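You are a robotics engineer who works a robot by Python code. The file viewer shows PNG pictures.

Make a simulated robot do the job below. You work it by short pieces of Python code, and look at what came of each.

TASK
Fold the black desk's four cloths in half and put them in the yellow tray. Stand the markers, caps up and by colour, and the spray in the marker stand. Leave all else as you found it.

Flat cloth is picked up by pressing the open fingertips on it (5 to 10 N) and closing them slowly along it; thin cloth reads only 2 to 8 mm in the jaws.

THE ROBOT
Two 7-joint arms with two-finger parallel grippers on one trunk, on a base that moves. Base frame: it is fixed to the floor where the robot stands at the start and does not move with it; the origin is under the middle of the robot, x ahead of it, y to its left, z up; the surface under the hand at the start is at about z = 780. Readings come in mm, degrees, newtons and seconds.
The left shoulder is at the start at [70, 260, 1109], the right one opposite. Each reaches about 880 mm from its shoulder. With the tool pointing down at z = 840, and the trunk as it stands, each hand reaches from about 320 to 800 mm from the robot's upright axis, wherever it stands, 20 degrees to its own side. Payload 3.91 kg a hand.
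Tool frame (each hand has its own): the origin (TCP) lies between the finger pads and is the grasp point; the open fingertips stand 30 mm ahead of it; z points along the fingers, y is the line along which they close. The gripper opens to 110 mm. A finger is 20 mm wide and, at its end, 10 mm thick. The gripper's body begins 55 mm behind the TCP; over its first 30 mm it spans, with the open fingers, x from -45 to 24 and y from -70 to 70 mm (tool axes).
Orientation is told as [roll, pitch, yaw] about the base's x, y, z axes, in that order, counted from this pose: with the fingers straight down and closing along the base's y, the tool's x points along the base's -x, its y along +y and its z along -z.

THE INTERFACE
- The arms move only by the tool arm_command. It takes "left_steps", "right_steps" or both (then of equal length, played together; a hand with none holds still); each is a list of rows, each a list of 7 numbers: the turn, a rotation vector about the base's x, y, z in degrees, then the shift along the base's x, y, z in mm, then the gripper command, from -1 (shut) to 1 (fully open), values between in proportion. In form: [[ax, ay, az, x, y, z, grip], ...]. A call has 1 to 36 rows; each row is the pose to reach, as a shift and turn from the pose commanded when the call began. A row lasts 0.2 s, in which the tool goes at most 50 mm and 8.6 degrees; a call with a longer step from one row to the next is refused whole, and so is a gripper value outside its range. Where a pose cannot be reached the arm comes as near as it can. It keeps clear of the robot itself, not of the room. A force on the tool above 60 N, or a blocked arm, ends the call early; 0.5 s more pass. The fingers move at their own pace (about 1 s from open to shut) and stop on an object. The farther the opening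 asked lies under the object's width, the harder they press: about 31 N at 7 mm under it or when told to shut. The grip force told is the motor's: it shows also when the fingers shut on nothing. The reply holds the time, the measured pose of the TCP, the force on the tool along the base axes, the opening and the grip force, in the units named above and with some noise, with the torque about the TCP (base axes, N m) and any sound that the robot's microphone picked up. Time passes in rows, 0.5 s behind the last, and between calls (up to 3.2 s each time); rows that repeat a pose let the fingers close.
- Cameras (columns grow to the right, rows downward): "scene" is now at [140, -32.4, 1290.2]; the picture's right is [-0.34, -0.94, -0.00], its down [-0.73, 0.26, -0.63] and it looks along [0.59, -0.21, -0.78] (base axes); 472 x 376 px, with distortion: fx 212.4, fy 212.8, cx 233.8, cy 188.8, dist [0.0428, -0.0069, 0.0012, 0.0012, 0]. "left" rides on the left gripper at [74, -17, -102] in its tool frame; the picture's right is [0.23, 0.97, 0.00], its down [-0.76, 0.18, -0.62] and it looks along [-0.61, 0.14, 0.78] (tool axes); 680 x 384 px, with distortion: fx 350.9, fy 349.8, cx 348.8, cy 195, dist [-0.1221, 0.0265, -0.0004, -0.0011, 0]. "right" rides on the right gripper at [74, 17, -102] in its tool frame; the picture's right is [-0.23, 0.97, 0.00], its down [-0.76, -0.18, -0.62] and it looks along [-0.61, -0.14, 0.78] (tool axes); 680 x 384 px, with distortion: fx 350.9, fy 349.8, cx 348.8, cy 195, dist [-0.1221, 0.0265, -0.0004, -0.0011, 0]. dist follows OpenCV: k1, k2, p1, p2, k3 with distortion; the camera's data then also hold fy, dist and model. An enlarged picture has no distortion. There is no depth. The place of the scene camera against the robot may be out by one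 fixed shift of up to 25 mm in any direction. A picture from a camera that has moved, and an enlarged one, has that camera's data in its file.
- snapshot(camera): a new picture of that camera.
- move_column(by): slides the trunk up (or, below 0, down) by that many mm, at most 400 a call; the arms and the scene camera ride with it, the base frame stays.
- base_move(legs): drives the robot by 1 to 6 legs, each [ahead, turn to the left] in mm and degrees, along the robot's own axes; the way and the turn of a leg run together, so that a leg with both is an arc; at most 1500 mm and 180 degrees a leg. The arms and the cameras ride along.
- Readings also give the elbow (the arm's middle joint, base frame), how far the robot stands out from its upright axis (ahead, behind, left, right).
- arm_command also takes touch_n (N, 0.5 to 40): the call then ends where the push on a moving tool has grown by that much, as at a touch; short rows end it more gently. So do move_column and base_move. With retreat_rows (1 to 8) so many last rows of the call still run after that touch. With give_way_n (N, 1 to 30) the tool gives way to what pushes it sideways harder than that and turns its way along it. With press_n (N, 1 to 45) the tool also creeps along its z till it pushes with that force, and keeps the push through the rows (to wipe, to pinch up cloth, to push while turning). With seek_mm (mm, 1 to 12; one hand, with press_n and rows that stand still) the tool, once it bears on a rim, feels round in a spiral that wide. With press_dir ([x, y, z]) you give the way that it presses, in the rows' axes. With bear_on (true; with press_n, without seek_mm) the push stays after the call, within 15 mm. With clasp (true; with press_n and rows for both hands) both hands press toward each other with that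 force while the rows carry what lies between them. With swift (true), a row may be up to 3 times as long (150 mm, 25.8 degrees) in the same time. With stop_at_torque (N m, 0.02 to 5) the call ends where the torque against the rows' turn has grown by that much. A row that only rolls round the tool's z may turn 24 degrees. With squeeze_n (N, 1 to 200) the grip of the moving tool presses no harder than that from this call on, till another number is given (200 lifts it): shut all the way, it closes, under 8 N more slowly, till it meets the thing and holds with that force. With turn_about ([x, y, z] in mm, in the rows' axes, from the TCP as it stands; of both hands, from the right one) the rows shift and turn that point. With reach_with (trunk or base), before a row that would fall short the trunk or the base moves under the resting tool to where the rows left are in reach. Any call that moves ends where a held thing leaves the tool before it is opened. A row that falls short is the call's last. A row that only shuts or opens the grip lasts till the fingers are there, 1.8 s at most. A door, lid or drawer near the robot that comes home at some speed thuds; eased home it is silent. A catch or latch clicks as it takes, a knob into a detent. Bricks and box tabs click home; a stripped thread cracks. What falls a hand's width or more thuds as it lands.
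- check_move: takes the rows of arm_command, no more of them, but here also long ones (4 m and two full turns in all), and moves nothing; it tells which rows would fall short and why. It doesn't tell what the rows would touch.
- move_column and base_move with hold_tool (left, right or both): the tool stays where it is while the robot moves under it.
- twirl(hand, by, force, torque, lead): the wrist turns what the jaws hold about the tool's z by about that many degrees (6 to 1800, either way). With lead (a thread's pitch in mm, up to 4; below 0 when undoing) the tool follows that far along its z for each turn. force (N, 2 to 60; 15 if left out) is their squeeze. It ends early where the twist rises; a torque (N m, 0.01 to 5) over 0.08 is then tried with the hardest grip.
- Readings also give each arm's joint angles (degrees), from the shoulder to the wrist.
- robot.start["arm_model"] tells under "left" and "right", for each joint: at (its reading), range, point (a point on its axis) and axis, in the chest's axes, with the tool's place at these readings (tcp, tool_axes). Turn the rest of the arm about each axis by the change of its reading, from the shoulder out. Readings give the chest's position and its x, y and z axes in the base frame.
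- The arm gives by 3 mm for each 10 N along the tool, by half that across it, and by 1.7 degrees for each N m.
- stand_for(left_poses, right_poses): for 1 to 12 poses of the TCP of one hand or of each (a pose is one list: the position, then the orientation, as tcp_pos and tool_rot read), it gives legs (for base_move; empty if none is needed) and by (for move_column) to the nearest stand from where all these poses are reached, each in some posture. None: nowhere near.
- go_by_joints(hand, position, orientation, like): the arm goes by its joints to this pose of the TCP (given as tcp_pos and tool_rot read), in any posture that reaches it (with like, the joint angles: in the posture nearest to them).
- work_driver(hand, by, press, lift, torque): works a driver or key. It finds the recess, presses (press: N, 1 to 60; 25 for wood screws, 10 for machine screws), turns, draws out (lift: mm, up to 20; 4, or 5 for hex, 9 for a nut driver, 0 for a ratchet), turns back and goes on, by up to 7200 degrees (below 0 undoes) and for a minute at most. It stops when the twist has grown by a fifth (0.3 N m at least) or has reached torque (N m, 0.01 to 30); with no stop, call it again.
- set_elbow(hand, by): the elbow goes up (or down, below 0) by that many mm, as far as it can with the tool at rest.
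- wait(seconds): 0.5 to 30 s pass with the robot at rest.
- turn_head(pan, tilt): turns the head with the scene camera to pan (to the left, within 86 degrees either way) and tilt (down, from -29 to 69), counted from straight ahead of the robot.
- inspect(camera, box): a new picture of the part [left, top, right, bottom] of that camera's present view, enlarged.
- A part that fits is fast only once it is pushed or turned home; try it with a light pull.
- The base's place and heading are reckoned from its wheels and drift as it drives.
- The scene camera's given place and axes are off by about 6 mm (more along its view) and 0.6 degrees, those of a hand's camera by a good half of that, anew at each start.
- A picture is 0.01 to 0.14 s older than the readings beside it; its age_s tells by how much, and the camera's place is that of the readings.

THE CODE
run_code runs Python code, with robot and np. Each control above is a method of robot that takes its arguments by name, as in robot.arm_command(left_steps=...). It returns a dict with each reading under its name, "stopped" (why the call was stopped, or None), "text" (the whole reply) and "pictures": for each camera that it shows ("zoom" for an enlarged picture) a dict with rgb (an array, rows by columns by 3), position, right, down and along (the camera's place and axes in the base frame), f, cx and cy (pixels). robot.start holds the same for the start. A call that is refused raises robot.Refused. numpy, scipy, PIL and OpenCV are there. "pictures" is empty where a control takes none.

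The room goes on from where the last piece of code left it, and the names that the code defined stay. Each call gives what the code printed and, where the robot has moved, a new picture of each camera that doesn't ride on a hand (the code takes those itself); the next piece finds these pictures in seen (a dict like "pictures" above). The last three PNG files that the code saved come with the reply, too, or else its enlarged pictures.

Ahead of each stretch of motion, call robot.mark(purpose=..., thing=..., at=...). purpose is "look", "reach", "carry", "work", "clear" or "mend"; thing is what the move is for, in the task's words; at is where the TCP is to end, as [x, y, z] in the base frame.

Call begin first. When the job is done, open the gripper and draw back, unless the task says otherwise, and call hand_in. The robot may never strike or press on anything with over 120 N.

Request:
begin()

```text
The code runs in /workdir/runs/start0.
t: 0.0
left_tcp_pos: [455.8, 27.5, 1063.3]
left_tool_rot: [0.0, 0.1, -0.1]
left_wrist_force: [0.0, 0.0, 0.0]
left_moment: [0.0, 0.0, 0.0]
left_grip_width: 109.9
left_gripper_force: 0.2
left_joint angles: [149.3, -4.1, -134.7, 103.8, -28.2, 47.6, -159.4]
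left_elbow: [281.0, 211.0, 1421.0]
right_tcp_pos: [448.9, -357.4, 1046.8]
right_tool_rot: [0.0, 0.0, -0.1]
right_wrist_force: [0.0, 0.0, 0.0]
right_moment: [0.0, 0.0, 0.0]
right_grip_width: 109.9
right_gripper_force: 0.0
right_joint angles: [145.1, 43.9, -131.9, 115.2, -75.0, 33.6, 151.5]
right_elbow: [252.0, -506.0, 1334.0]
trunk travel left (down, up): [-619.0, 321.0]
robot x, y, heading: [0.9, 1.7, -0.1]
stands out: [510.0, 280.0, 320.0, 590.0]
chest position: [0.2, -0.2, 1109.0]
chest axes: [[1.0, 0.0, -0.0001], [0.0, 1.0, 0.0002], [0.0001, -0.0002, 1.0]]
head pan, tilt: [-19.7, 51.1]
at 0 s; pictures: scene
```

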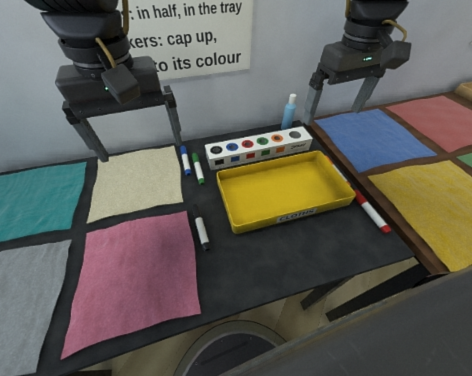

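```python
import pickle, os
from PIL import Image
print(robot.start.keys())
print(robot.start['arm_model'])
s=robot.start['pictures']['scene']
print({k:v for k,v in s.items() if k!='rgb'})
def save(p,name,scale=1):
    im=Image.fromarray(p['rgb'])
    if scale!=1: im=im.resize((int(im.width*scale),int(im.height*scale)),Image.LANCZOS)
    im.save(name)
L=robot.snapshot(camera='left')['pictures']['left']
R=robot.snapshot(camera='right')['pictures']['right']
save(L,'l.png',1.5);save(R,'r.png',1.5);save(s,'s.png',3)
print({k:v for k,v in L.items() if k!='rgb'})
print({k:v for k,v in R.items() if k!='rgb'})
```

```text
dict_keys(['stopped', 'text', 't', 'left_tcp_pos', 'left_tool_rot', 'left_wrist_force', 'left_moment', 'left_grip_width', 'left_gripper_force', 'left_joint angles', 'left_elbow', 'right_tcp_pos', 'right_tool_rot', 'right_wrist_force', 'right_moment', 'right_grip_width', 'right_gripper_force', 'right_joint angles', 'right_elbow', 'trunk travel left (down, up)', 'robot x, y, heading', 'stands out', 'chest position', 'chest axes', 'head pan, tilt', 'pictures', 'arm_model'])
{'left': {'at': [149.29, -4.11, -134.66, 103.77, -28.25, 47.61, -159.43], 'range': [[-66.0, 170.0], [-23.0, 147.0], [-147.0, 147.0], [2.0, 144.0], [-84.0, 84.0], [-115.0, 115.0], [-172.0, 172.0]], 'point': [[69.8, 188.0, 0.1], [69.8, 260.3, 0.0], [127.7, 252.2, 97.4], [280.5, 211.3, 312.1], [402.3, 47.9, 196.8], [455.8, 27.7, 144.4], [455.7, 27.8, 89.4]], 'axis': [[0.0, -1.0, 0.0002], [-0.8598, 0.0001, 0.5106], [-0.5093, 0.0715, -0.8576], [0.6373, 0.701, -0.3201], [-0.6323, 0.2383, -0.7372], [0.3529, 0.9357, -0.0003], [0.002, -0.0005, 1.0]], 'slides': [False, False, False, False, False, False, False], 'tcp': [455.4, 27.8, -45.6], 'tool_axes': [[-1.0, 0.0016, 0.002], [0.0016, 1.0, 0.0005], [-0.002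, 0.0005, -1.0]]}, 'right': {'at': [145.13, 43.85, -131.92, 115.19, -75.04, 33.6, 151.5], 'range': [[-66.0, 170.0], [-23.0, 147.0], [-147.0, 147.0], [2.0, 144.0], [-84.0, 84.0], [-115.0, 115.0], [-172.0, 172.0]], 'point': [[69.8, -187.6, 0.1], [69.8, -260.0, 0.1], [116.6, -338.6, 67.3], [252.0, -505.4, 225.3], [410.9, -336.7, 192.7], [448.6, -357.2, 128.1], [448.6, -357.2, 73.1]], 'axis': [[0.0, -1.0, 0.0002], [0.8205, -0.0001, -0.5716], [0.4122, -0.6927, 0.5918], [-0.3459, 0.4819, 0.805], [0.7317, -0.3985, 0.553], [0.4781, 0.8783, 0.0003], [-0.0003, 0.0005, -1.0]], 'slides': [False, False, False, False, False, False, False], 'tcp': [448.5, -357.1, -61.9], 'tool_axes': [[-1.0, 0.0012, 0.0003], [0.0012, 1.0, 0.0005], [-0.0003, 0.0005, -1.0]]}}
{'position': array([ 140. ,  -32.4, 1290.2]), 'right': array([-3.373e-01, -9.414e-01, -1.000e-04]), 'down': array([-0.7324,  0.2625, -0.6283]), 'along': array([ 0.5915, -0.2118, -0.778 ]), 'f': 212.4, 'cx': 233.8, 'cy': 188.8, 'fy': 212.8, 'dist': array([ 0.0428, -0.0069,  0.0012,  0.0012,  0.    ]), 'model': 'radial', 'age_s': 0.039}
{'position': array([ 382.1,   10.6, 1165.1]), 'right': array([-2.242e-01,  9.745e-01,  5.000e-04]), 'down': array([0.7632, 0.1753, 0.622 ]), 'along': array([ 0.606 ,  0.1398, -0.783 ]), 'f': 350.9, 'cx': 348.8, 'cy': 195.0, 'fy': 349.8, 'dist': array([-0.1221,  0.0265, -0.0004, -0.0011,  0.    ]), 'model': 'radial', 'age_s': 0.043}
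{'position': array([ 373.8, -340.8, 1148.7]), 'right': array([2.297e-01, 9.733e-01, 2.000e-04]), 'down': array([ 0.7612, -0.1798,  0.6231]), 'along': array([ 0.6065, -0.143 , -0.7821]), 'f': 350.9, 'cx': 348.8, 'cy': 195.0, 'fy': 349.8, 'dist': array([-0.1221,  0.0265, -0.0004, -0.0011,  0.    ]), 'model': 'radial', 'age_s': 0.035}
at 0 s; pictures: l.png, r.png, s.png
```

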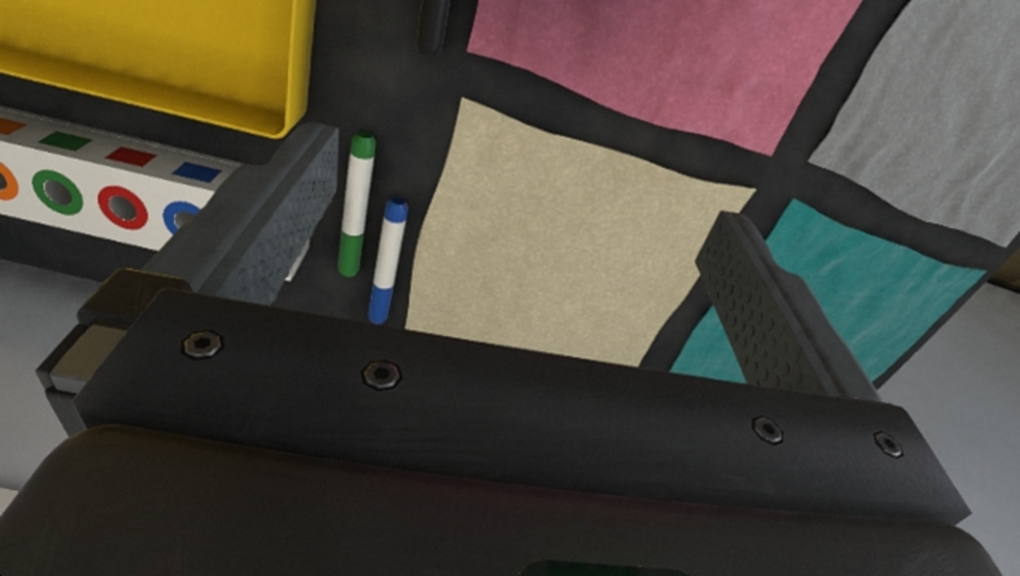

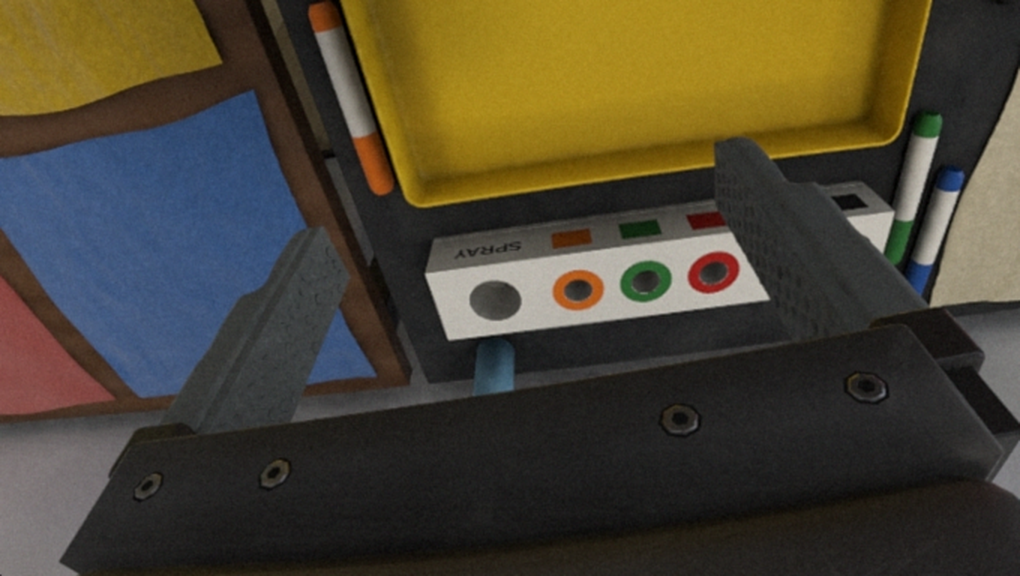

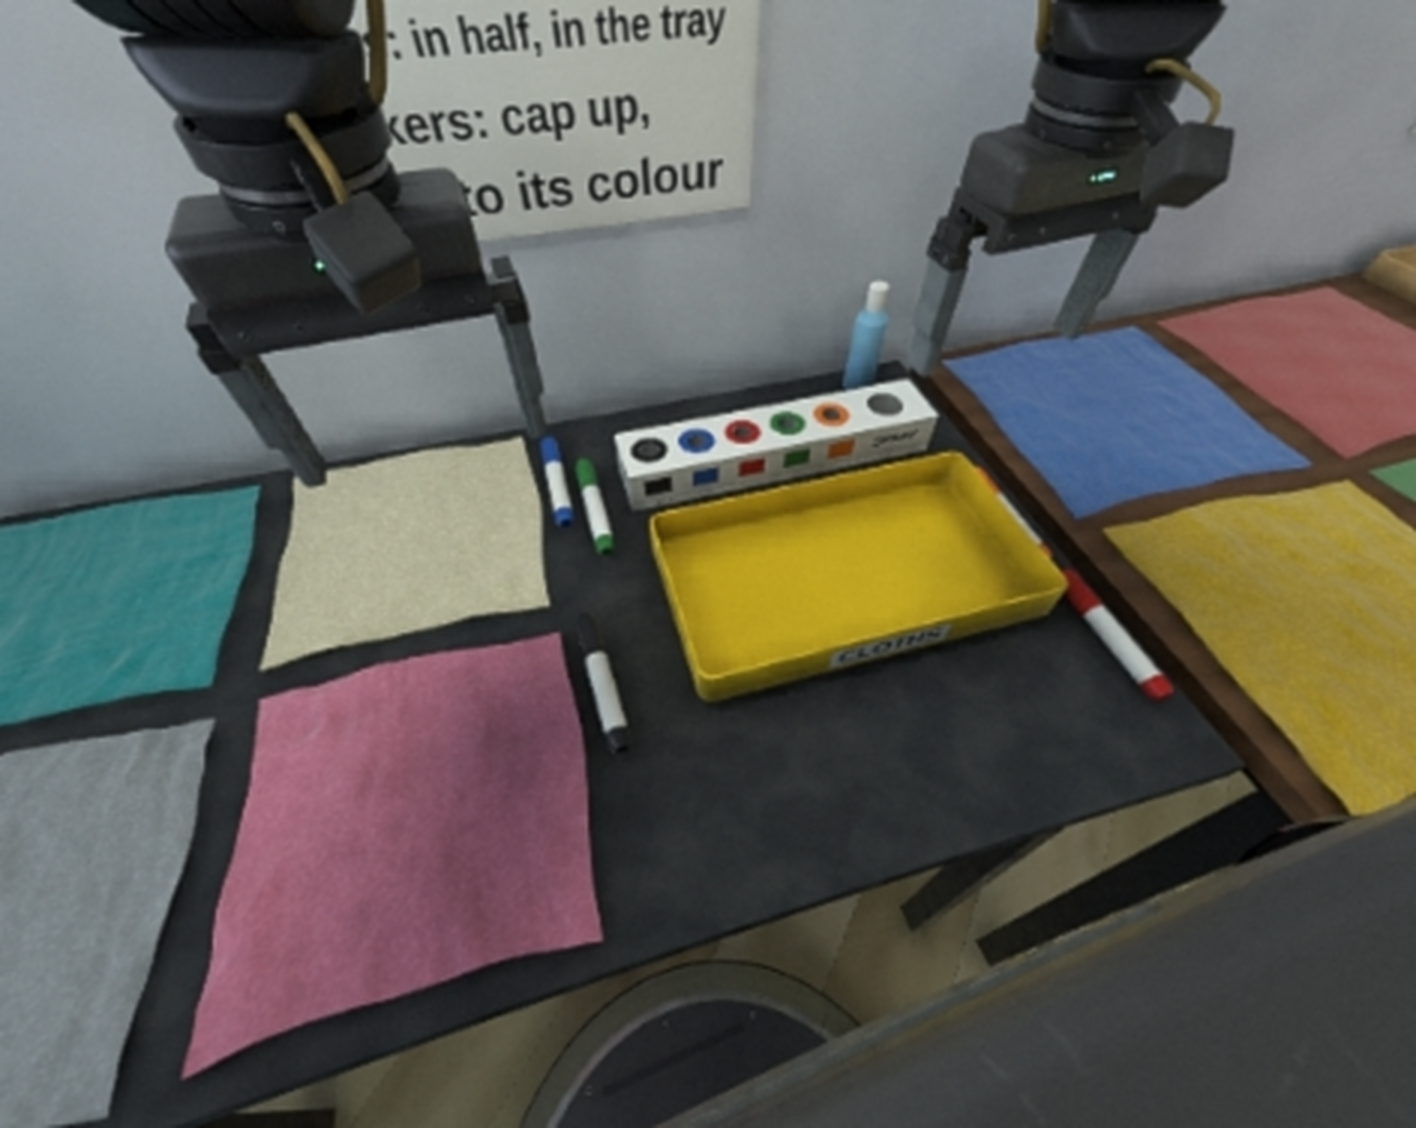

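```python
import cv2
from scipy.spatial.transform import Rotation as Rot
def ray(p,u,v):
    K=np.array([[p['f'],0,p['cx']],[0,p.get('fy',p['f']),p['cy']],[0,0,1.]])
    d=p.get('dist',None)
    if d is None: d=np.zeros(5)
    xy=cv2.undistortPointsIter(np.array([[[u,v]]],float),K,np.array(d,float),None,None,(cv2.TERM_CRITERIA_COUNT|cv2.TERM_CRITERIA_EPS,100,1e-9))[0,0]
    r=xy[0]*np.array(p['right'])+xy[1]*np.array(p['down'])+np.array(p['along'])
    return np.array(p['position'],float),r/np.linalg.norm(r)
def onz(p,u,v,z):
    o,r=ray(p,u,v); return o+r*(z-o[2])/r[2]
def proj(p,X):
    X=np.atleast_2d(np.array(X,float))-p['position']
    c=np.stack([X@p['right'],X@p['down'],X@p['along']],1)
    K=np.array([[p['f'],0,p['cx']],[0,p.get('fy',p['f']),p['cy']],[0,0,1.]])
    d=p.get('dist',None)
    if d is None: d=np.zeros(5)
    return cv2.projectPoints(c,np.zeros(3),np.zeros(3),K,np.array(d,float))[0][:,0]
def tri(*obs):
    A=np.zeros((3,3));b=np.zeros(3);rs=[]
    for p,u,v in obs:
        o,r=ray(p,u,v);M=np.eye(3)-np.outer(r,r);A+=M;b+=M@o;rs.append((o,M))
    X=np.linalg.solve(A,b)
    return X,[round(float(np.linalg.norm(M@(X-o))),1) for o,M in rs]
np.set_printoptions(precision=1,suppress=True)
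def zoom(cam,box):
    return robot.inspect(camera=cam,box=box)['pictures']['zoom']
S0=s;L0=L;R0=R
z1=zoom('scene',[195,85,335,190]);z2=zoom('scene',[160,130,260,260]);z3=zoom('scene',[300,135,420,250])
for i,z in enumerate([z1,z2,z3]):
    print(z['rgb'].shape,{k:v for k,v in z.items() if k!='rgb'}); save(z,f'z{i}.png')
```

```text
(376, 472, 3) {'position': array([ 140. ,  -32.4, 1290.2]), 'right': array([-0.3, -0.9, -0. ]), 'down': array([-0.7,  0.3, -0.6]), 'along': array([ 0.6, -0.2, -0.8]), 'f': 721.8, 'cx': 131.6, 'cy': 360.6, 'age_s': 0.039}
(376, 472, 3) {'position': array([ 140. ,  -32.4, 1290.2]), 'right': array([-0.3, -0.9, -0. ]), 'down': array([-0.7,  0.3, -0.6]), 'along': array([ 0.6, -0.2, -0.8]), 'f': 618.7, 'cx': 304.9, 'cy': 170.5, 'age_s': 0.039}
(376, 472, 3) {'position': array([ 140. ,  -32.4, 1290.2]), 'right': array([-0.3, -0.9, -0. ]), 'down': array([-0.7,  0.3, -0.6]), 'along': array([ 0.6, -0.2, -0.8]), 'f': 701.6, 'cx': -171.0, 'cy': 176.3, 'age_s': 0.039}
at 0 s; pictures: z0.png, z1.png, z2.png
```

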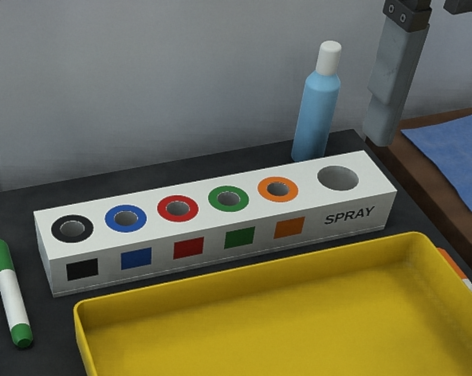

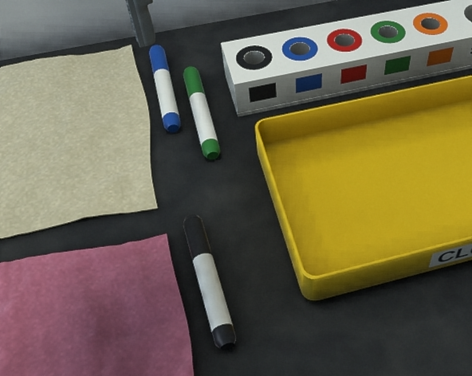

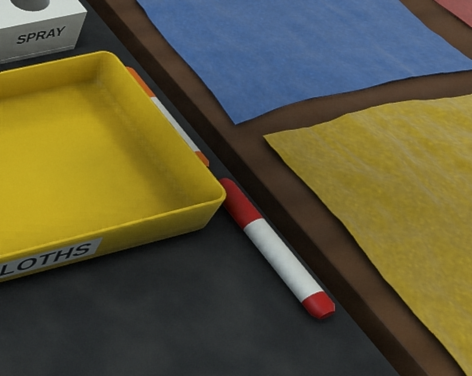

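```python
np.set_printoptions(precision=3,suppress=True)
# more still measurements before the head turns
ZS={}
ZS['stand']=zoom('scene',[200,115,320,175]);ZS['spray']=zoom('scene',[265,85,325,145])
ZS['bg']=zoom('scene',[165,135,225,195]);ZS['black']=zoom('scene',[172,198,232,258])
ZS['red']=zoom('scene',[335,175,405,245]);ZS['orange']=zoom('scene',[305,140,365,200])
ZS['tray']=zoom('scene',[205,140,370,245])
robot.mark(purpose='look',thing='black desk cloths',at=[456,27,1063])
r=robot.turn_head(pan=22,tilt=48)
print(r['text'])
S1=r['pictures'].get('scene') or robot.snapshot(camera='scene')['pictures']['scene']
save(S1,'s.png',3)
```

```text
t: 1.5
left_tcp_pos: [455.8, 27.5, 1063.3]
left_tool_rot: [0.0, 0.1, -0.1]
left_wrist_force: [0.0, 0.0, 0.0]
left_moment: [0.0, 0.0, 0.0]
left_grip_width: 109.9
left_gripper_force: 0.0
left_joint angles: [149.3, -4.1, -134.7, 103.8, -28.2, 47.6, -159.4]
left_elbow: [281.0, 211.0, 1421.0]
right_tcp_pos: [448.9, -357.4, 1046.8]
right_tool_rot: [0.0, 0.0, -0.1]
right_wrist_force: [0.0, 0.0, 0.0]
right_moment: [0.0, -0.01, 0.0]
right_grip_width: 109.9
right_gripper_force: 0.1
right_joint angles: [145.1, 43.9, -131.9, 115.2, -75.0, 33.6, 151.5]
right_elbow: [252.0, -506.0, 1334.0]
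trunk travel left (down, up): [-619.0, 321.0]
robot x, y, heading: [0.9, 1.7, -0.1]
stands out: [510.0, 280.0, 320.0, 590.0]
chest position: [0.2, -0.2, 1109.0]
chest axes: [[1.0, 0.0, -0.0002], [0.0, 1.0, 0.0002], [0.0002, -0.0002, 1.0]]
head pan, tilt: [21.9, 48.0]
at 1 s; pictures: scene, s.png
```

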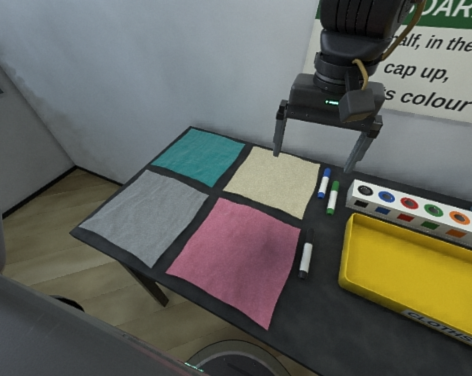

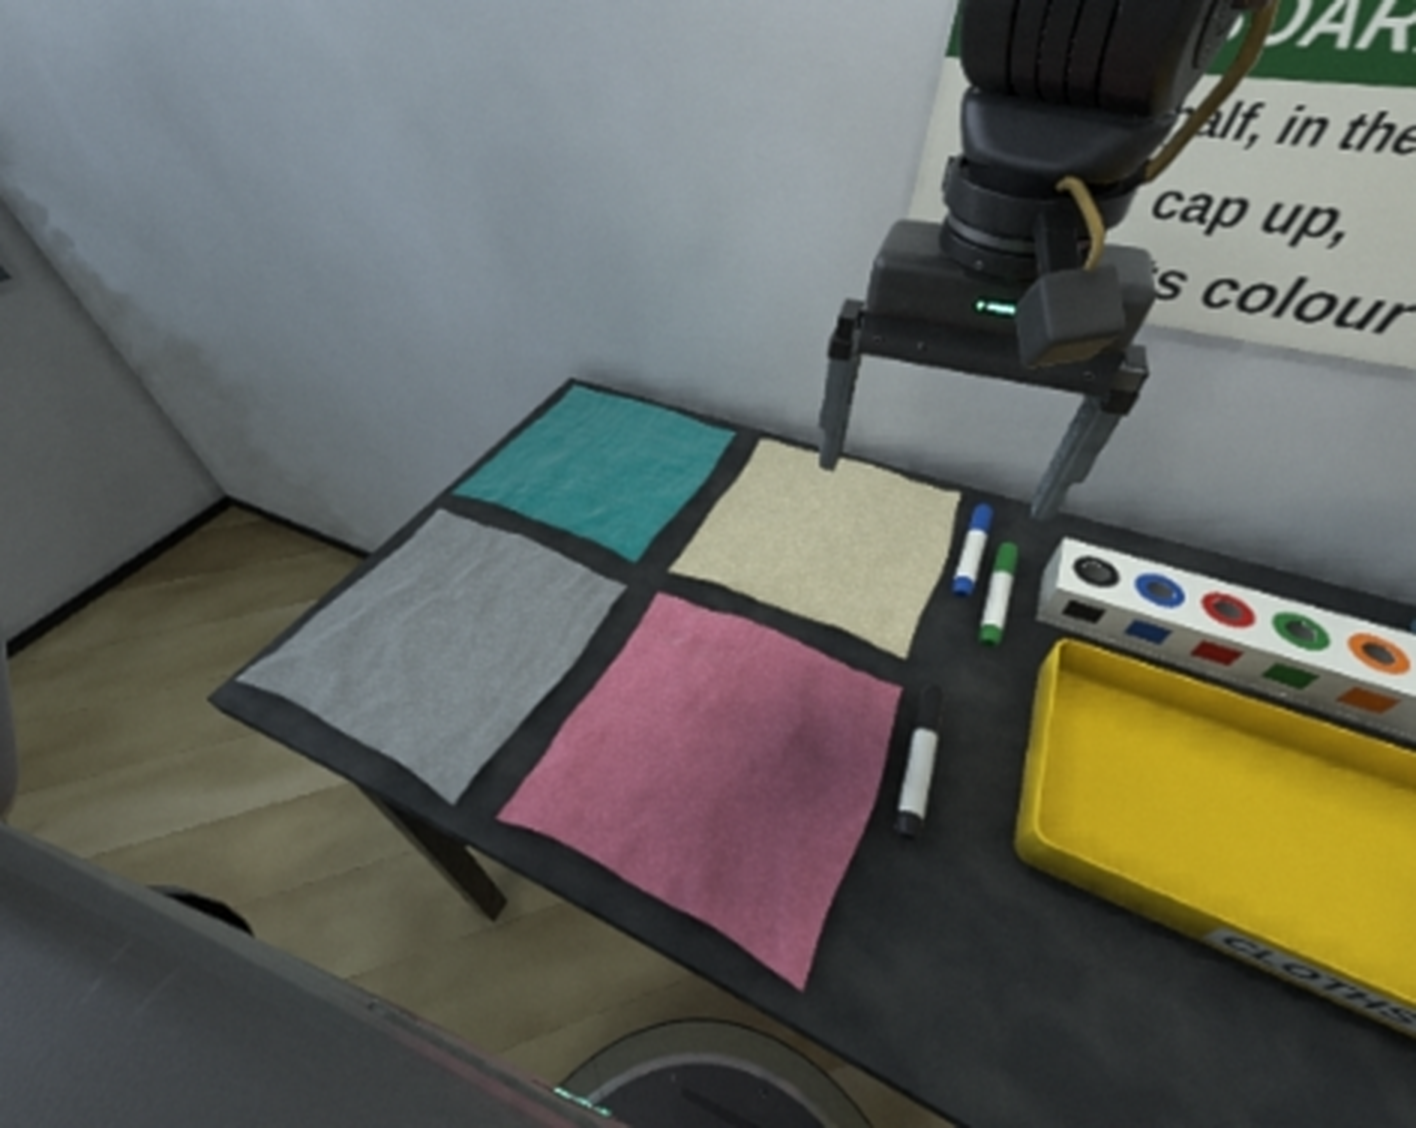

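```python
np.set_printoptions(precision=1,suppress=True)
def sc(U,V,k): return ((U+.5)/k-.5,(V+.5)/k-.5)
C1={'teal':[(577,386),(736,433),(636,562),(452,493)],'cream':[(761,438),(961,493),(906,659),(669,571)],
'grey':[(442,510),(627,587),(453,803),(237,681)],'pink':[(659,593),(902,688),(804,990),(498,818)],'desk':[(571,378),(209,699)]}
for k,v in C1.items(): print(k,[onz(S1,*sc(*q,3),780)[:2] for q in v])
C0={'cream':[(524,437),(549,605),(260,670)],'pink':[(260,700),(559,633),(601,940),(182,1078)],'teal':[(259,486),(212,686)],'grey':[(214,719)],'desk':[(897,361),(1243,770)]}
for k,v in C0.items(): print('S0',k,[onz(S0,*sc(*q,3),780)[:2] for q in v])
CL={'cream':[(462,97),(756,188)],'pink':[(772,155),(467,51)],'teal':[(792,198),(986,268)],'grey':[(1005,246),(808,161)]}
for k,v in CL.items(): print('L0',k,[onz(L0,*sc(*q,1.5),780)[:2] for q in v])
for a,b in [((906,659),(462,97)),((669,571),(756,188)),((659,593),(772,155)),((902,688),(467,51)),((636,562),(792,198)),((452,493),(986,268)),((627,587),(808,161))]:
    print(tri((S1,*sc(*a,3)),(L0,*sc(*b,1.5))))
print('holes')
print(tri((L0,*sc(122,206,1.5)),(R0,*sc(713,272,1.5))),tri((L0,*sc(57,191,1.5)),(R0,*sc(646,281,1.5))))
print('green end',tri((L0,*sc(364,138,1.5)),(R0,*sc(929,118,1.5))),'blue end',tri((L0,*sc(397,204,1.5)),(R0,*sc(952,172,1.5))))
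ZL=zoom('left',[0,40,170,180]);ZR=zoom('right',[270,110,600,270])
save(ZL,'a.png',1.5);save(ZR,'b.png',2);save(ZS['stand'],'c.png',3)
```

```text
teal [array([833.7, 512.2]), array([814.1, 258.9]), array([553.1, 280.8]), array([572.1, 536.4])]
cream [array([816.1, 224.3]), array([801.1, -33.7]), array([536.4, -14.7]), array([554.5, 241.9])]
grey [array([542.8, 528.7]), array([517.2, 273.9]), array([259.8, 302.3]), array([282.3, 556.7])]
pink [array([522.4, 239.1]), array([502.9, -16.8]), array([243.9,   4.3]), array([262.9, 261.5])]
desk [array([849. , 530.8]), array([259.4, 564.1])]
S0 cream [array([795.2, -34.4]), array([534.2, -13.7]), array([551.1, 242.3])]
S0 pink [array([519. , 240.1]), array([498.7, -16.3]), array([240.3,   6.5]), array([259.5, 262.9])]
S0 teal [array([807.8, 259.4]), array([548. , 279.7])]
S0 grey [array([513. , 274.4])]
S0 desk [array([ 781.3, -546.7]), array([ 187.2, -507.9])]
L0 cream [array([511.6,  -5.5]), array([528.8, 242.2])]
L0 pink [array([498.6, 241.2]), array([478.4,  -7.4])]
L0 teal [array([529.5, 277.6]), array([547. , 519.7])]
L0 grey [array([520. , 519.7]), array([495.5, 273.4])]
(array([491. ,  -5.8, 839.9]), [2.9, 2.9])
(array([513.6, 219. , 826.6]), [4.5, 4.5])
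(array([487. , 218.3, 824.4]), [3.5, 3.5])
(array([464. ,  -7.8, 836.2]), [3.1, 3.1])
(array([518.3, 257.6, 817.8]), [5.4, 5.4])
(array([544.2, 504. , 802. ]), [8.9, 8.9])
(array([486.8, 252.7, 817.3]), [4.2, 4.2])
holes
(array([ 633.8, -252.8,  826.1]), [2.9, 2.9]) (array([ 630.1, -304.7,  826.8]), [2.9, 2.9])
green end (array([559.3, -73.6, 785.4]), [2.6, 2.6]) blue end (array([610.6, -43.6, 786. ]), [2.2, 2.2])
at 1 s; pictures: a.png, b.png, c.png
```

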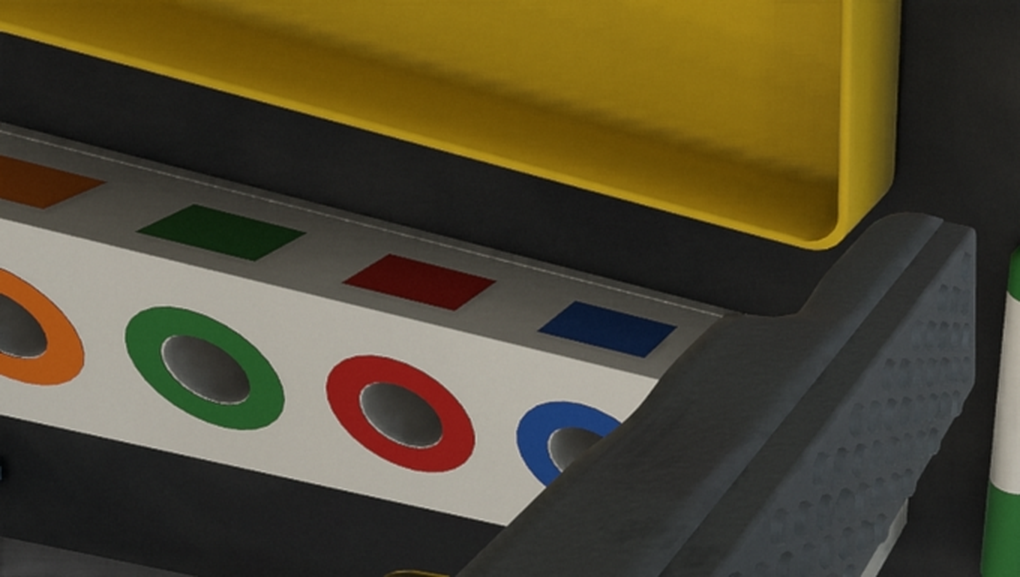

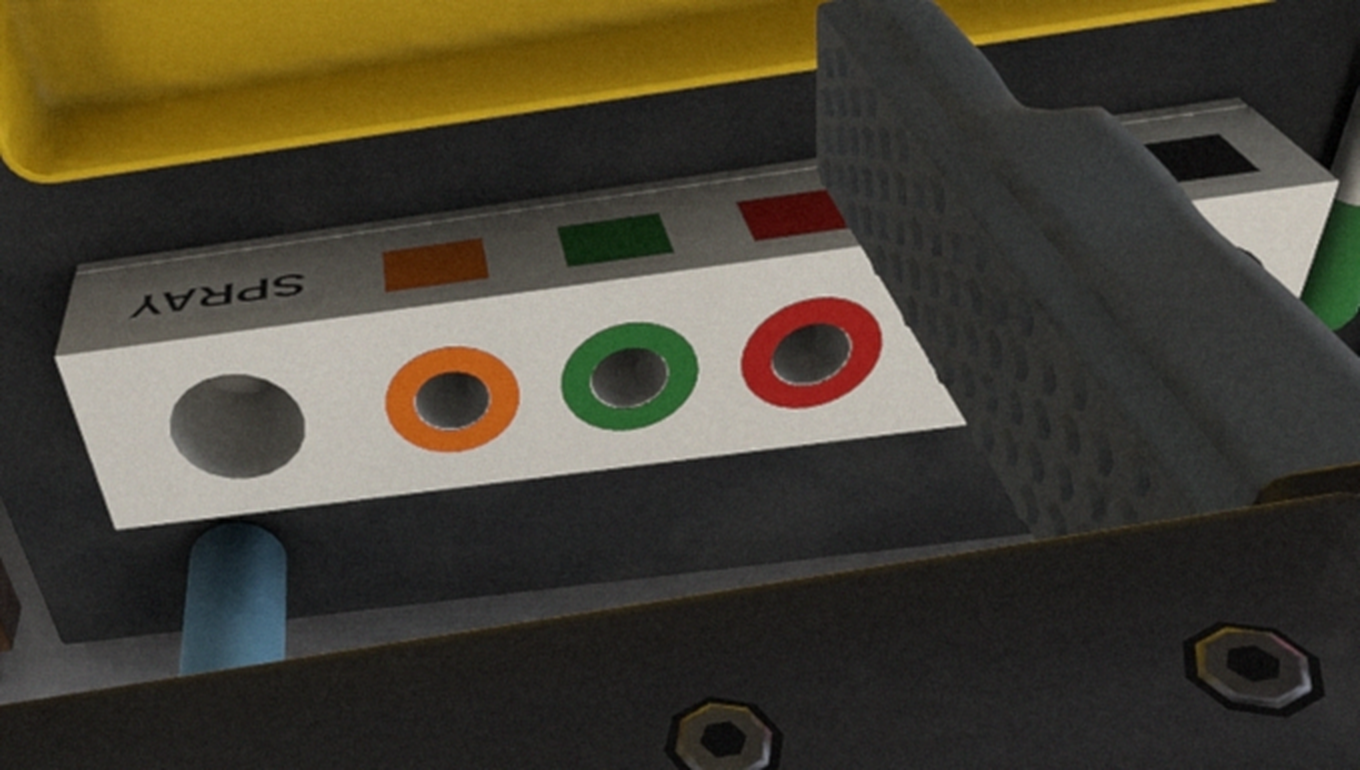

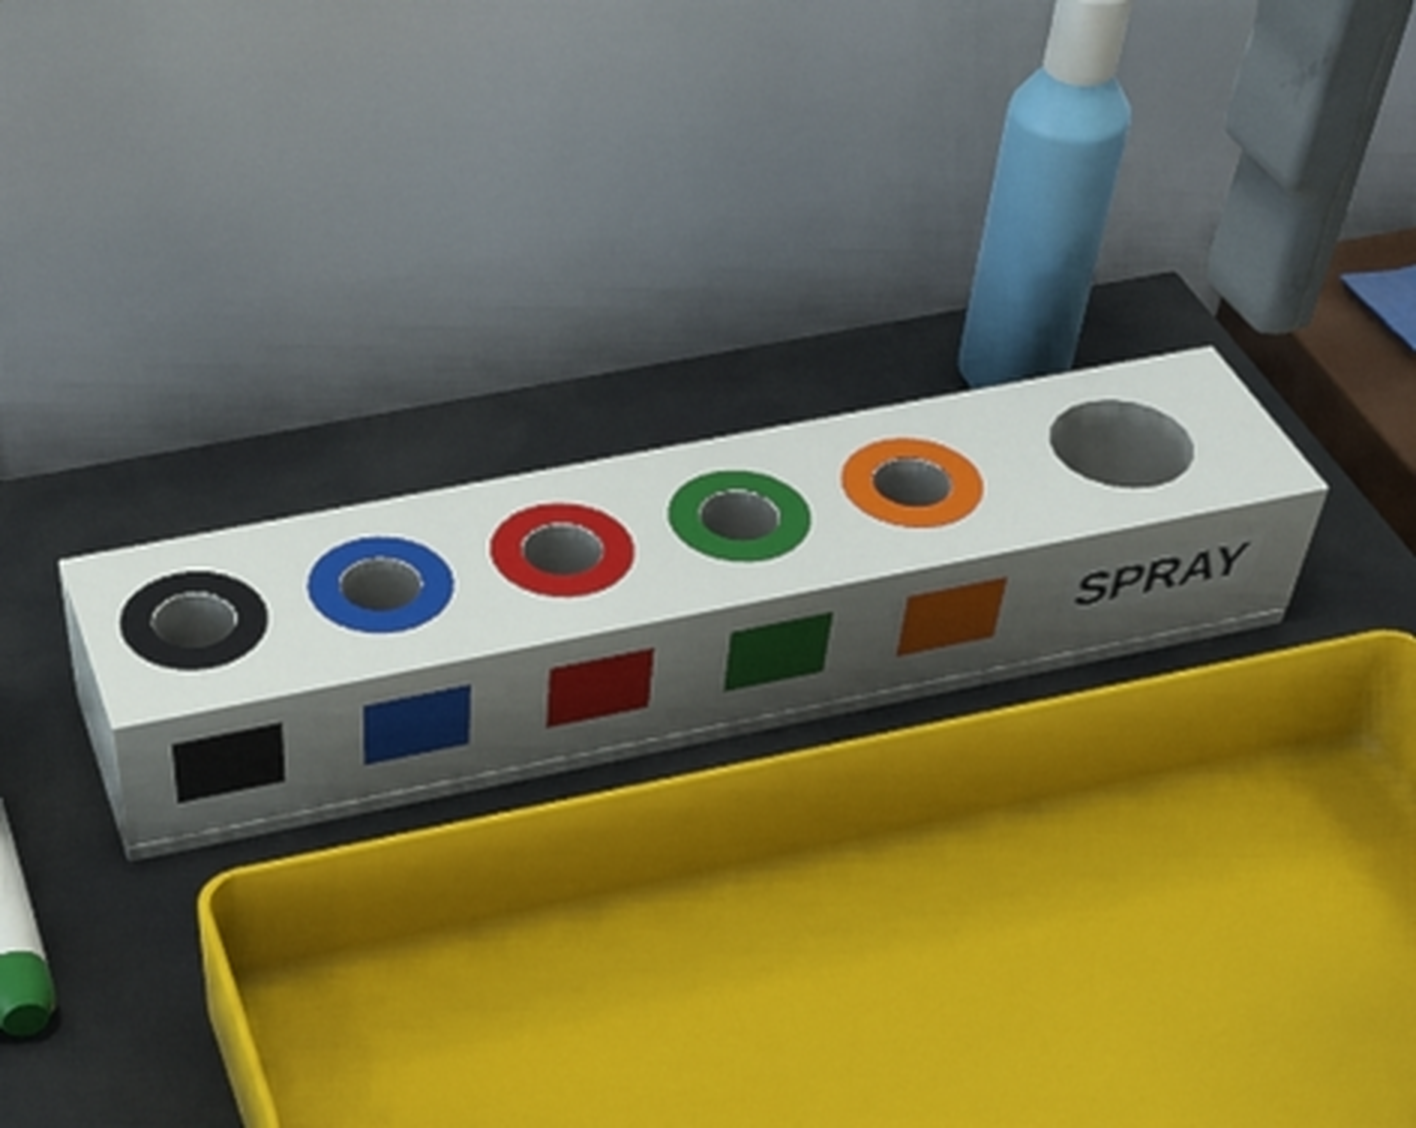

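```python
Z1a=zoom('scene',[255,85,395,195]);Z1b=zoom('scene',[335,165,472,275]);Z1c=zoom('scene',[140,150,320,293])
save(Z1a,'a.png',3);save(Z1b,'b.png',3);save(Z1c,'c.png',3)
```

```text
at 1 s; pictures: a.png, b.png, c.png
```

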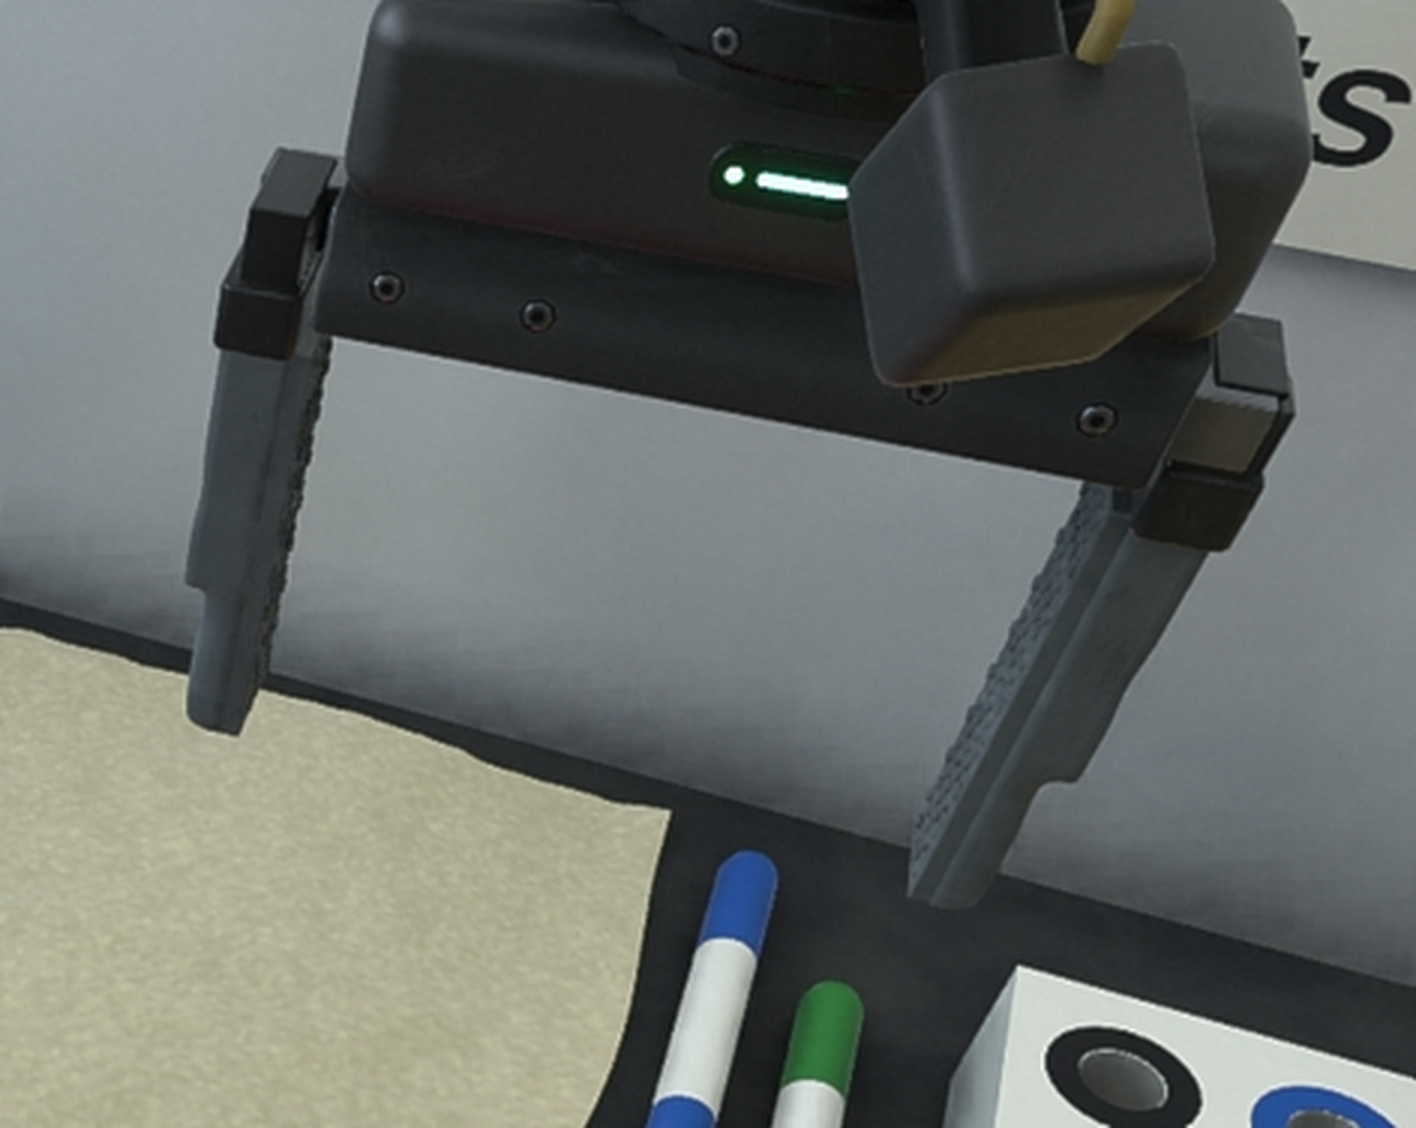

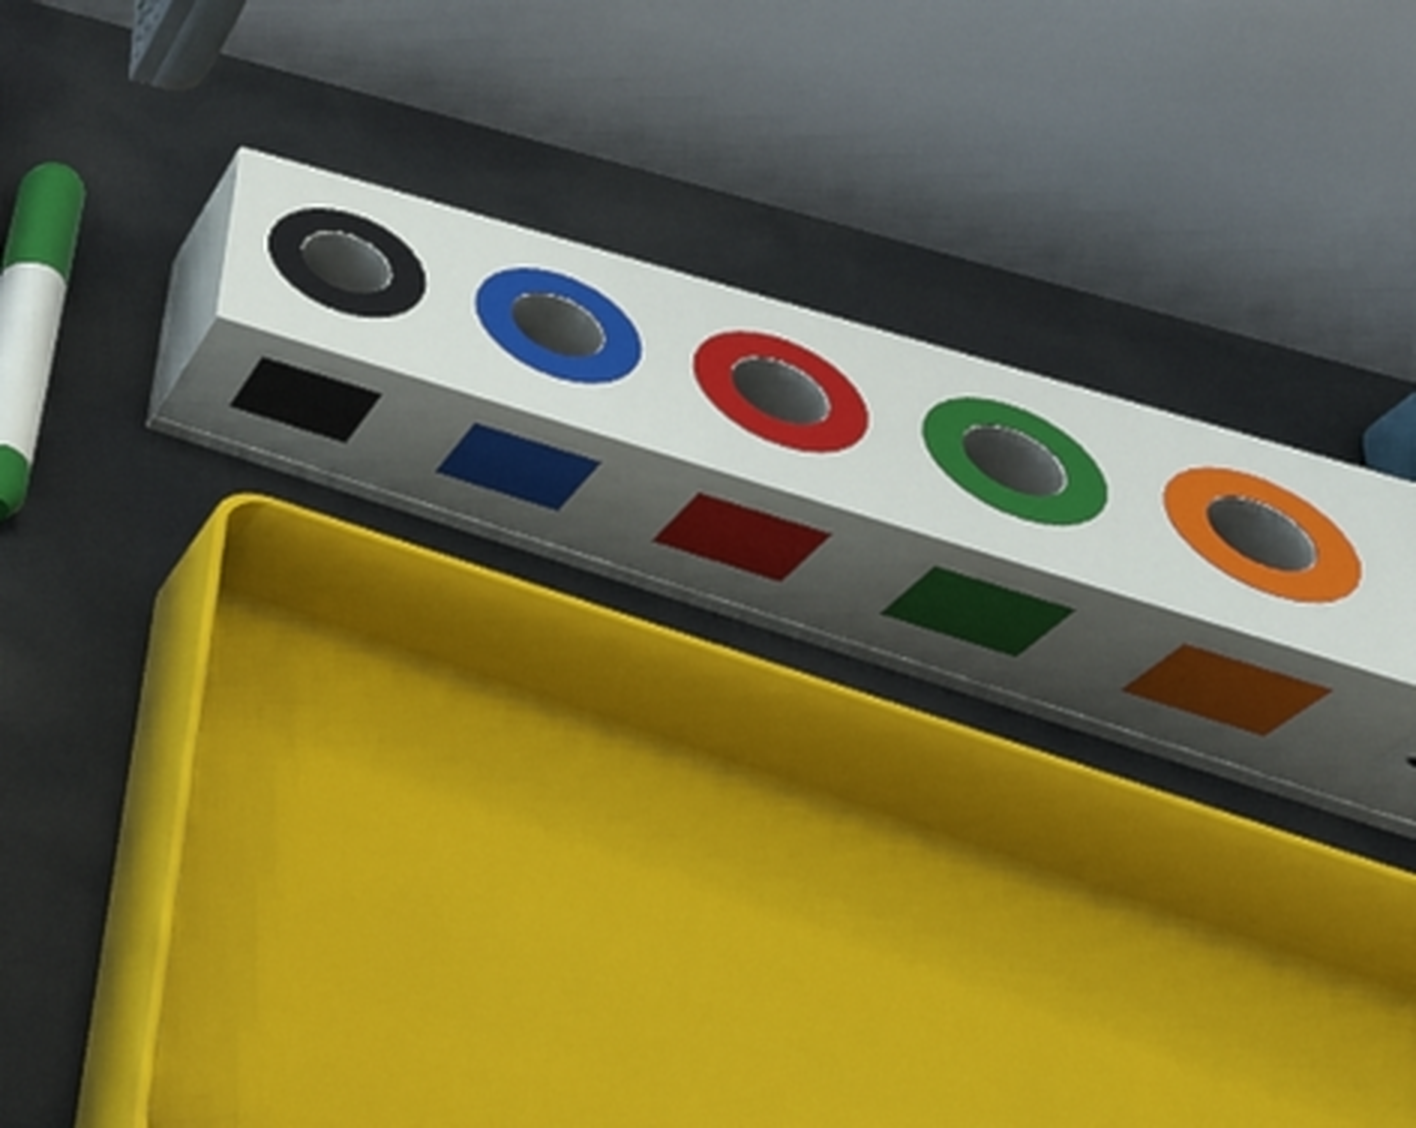

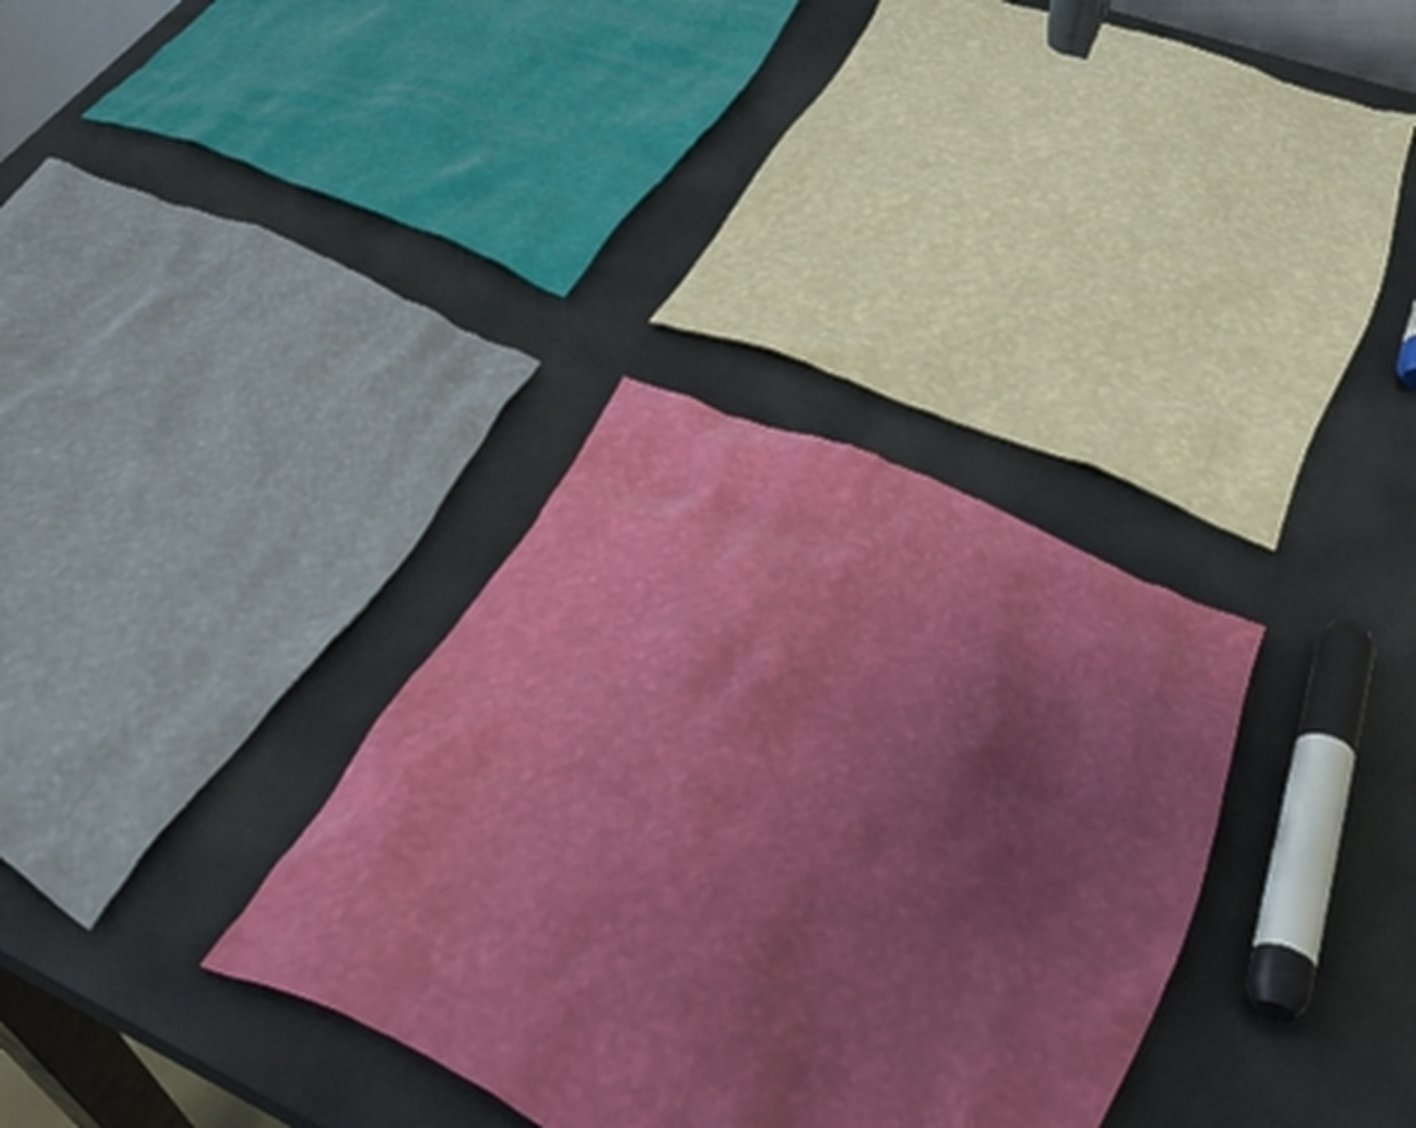

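```python
ZLb=zoom('left',[190,0,570,215]);ZRb=zoom('right',[100,0,380,160]);ZRc=zoom('right',[460,30,680,210])
save(ZLb,'d.png',2);save(ZRb,'e.png',2);save(ZRc,'f.png',2)
```

```text
at 1 s; pictures: d.png, e.png, f.png
```

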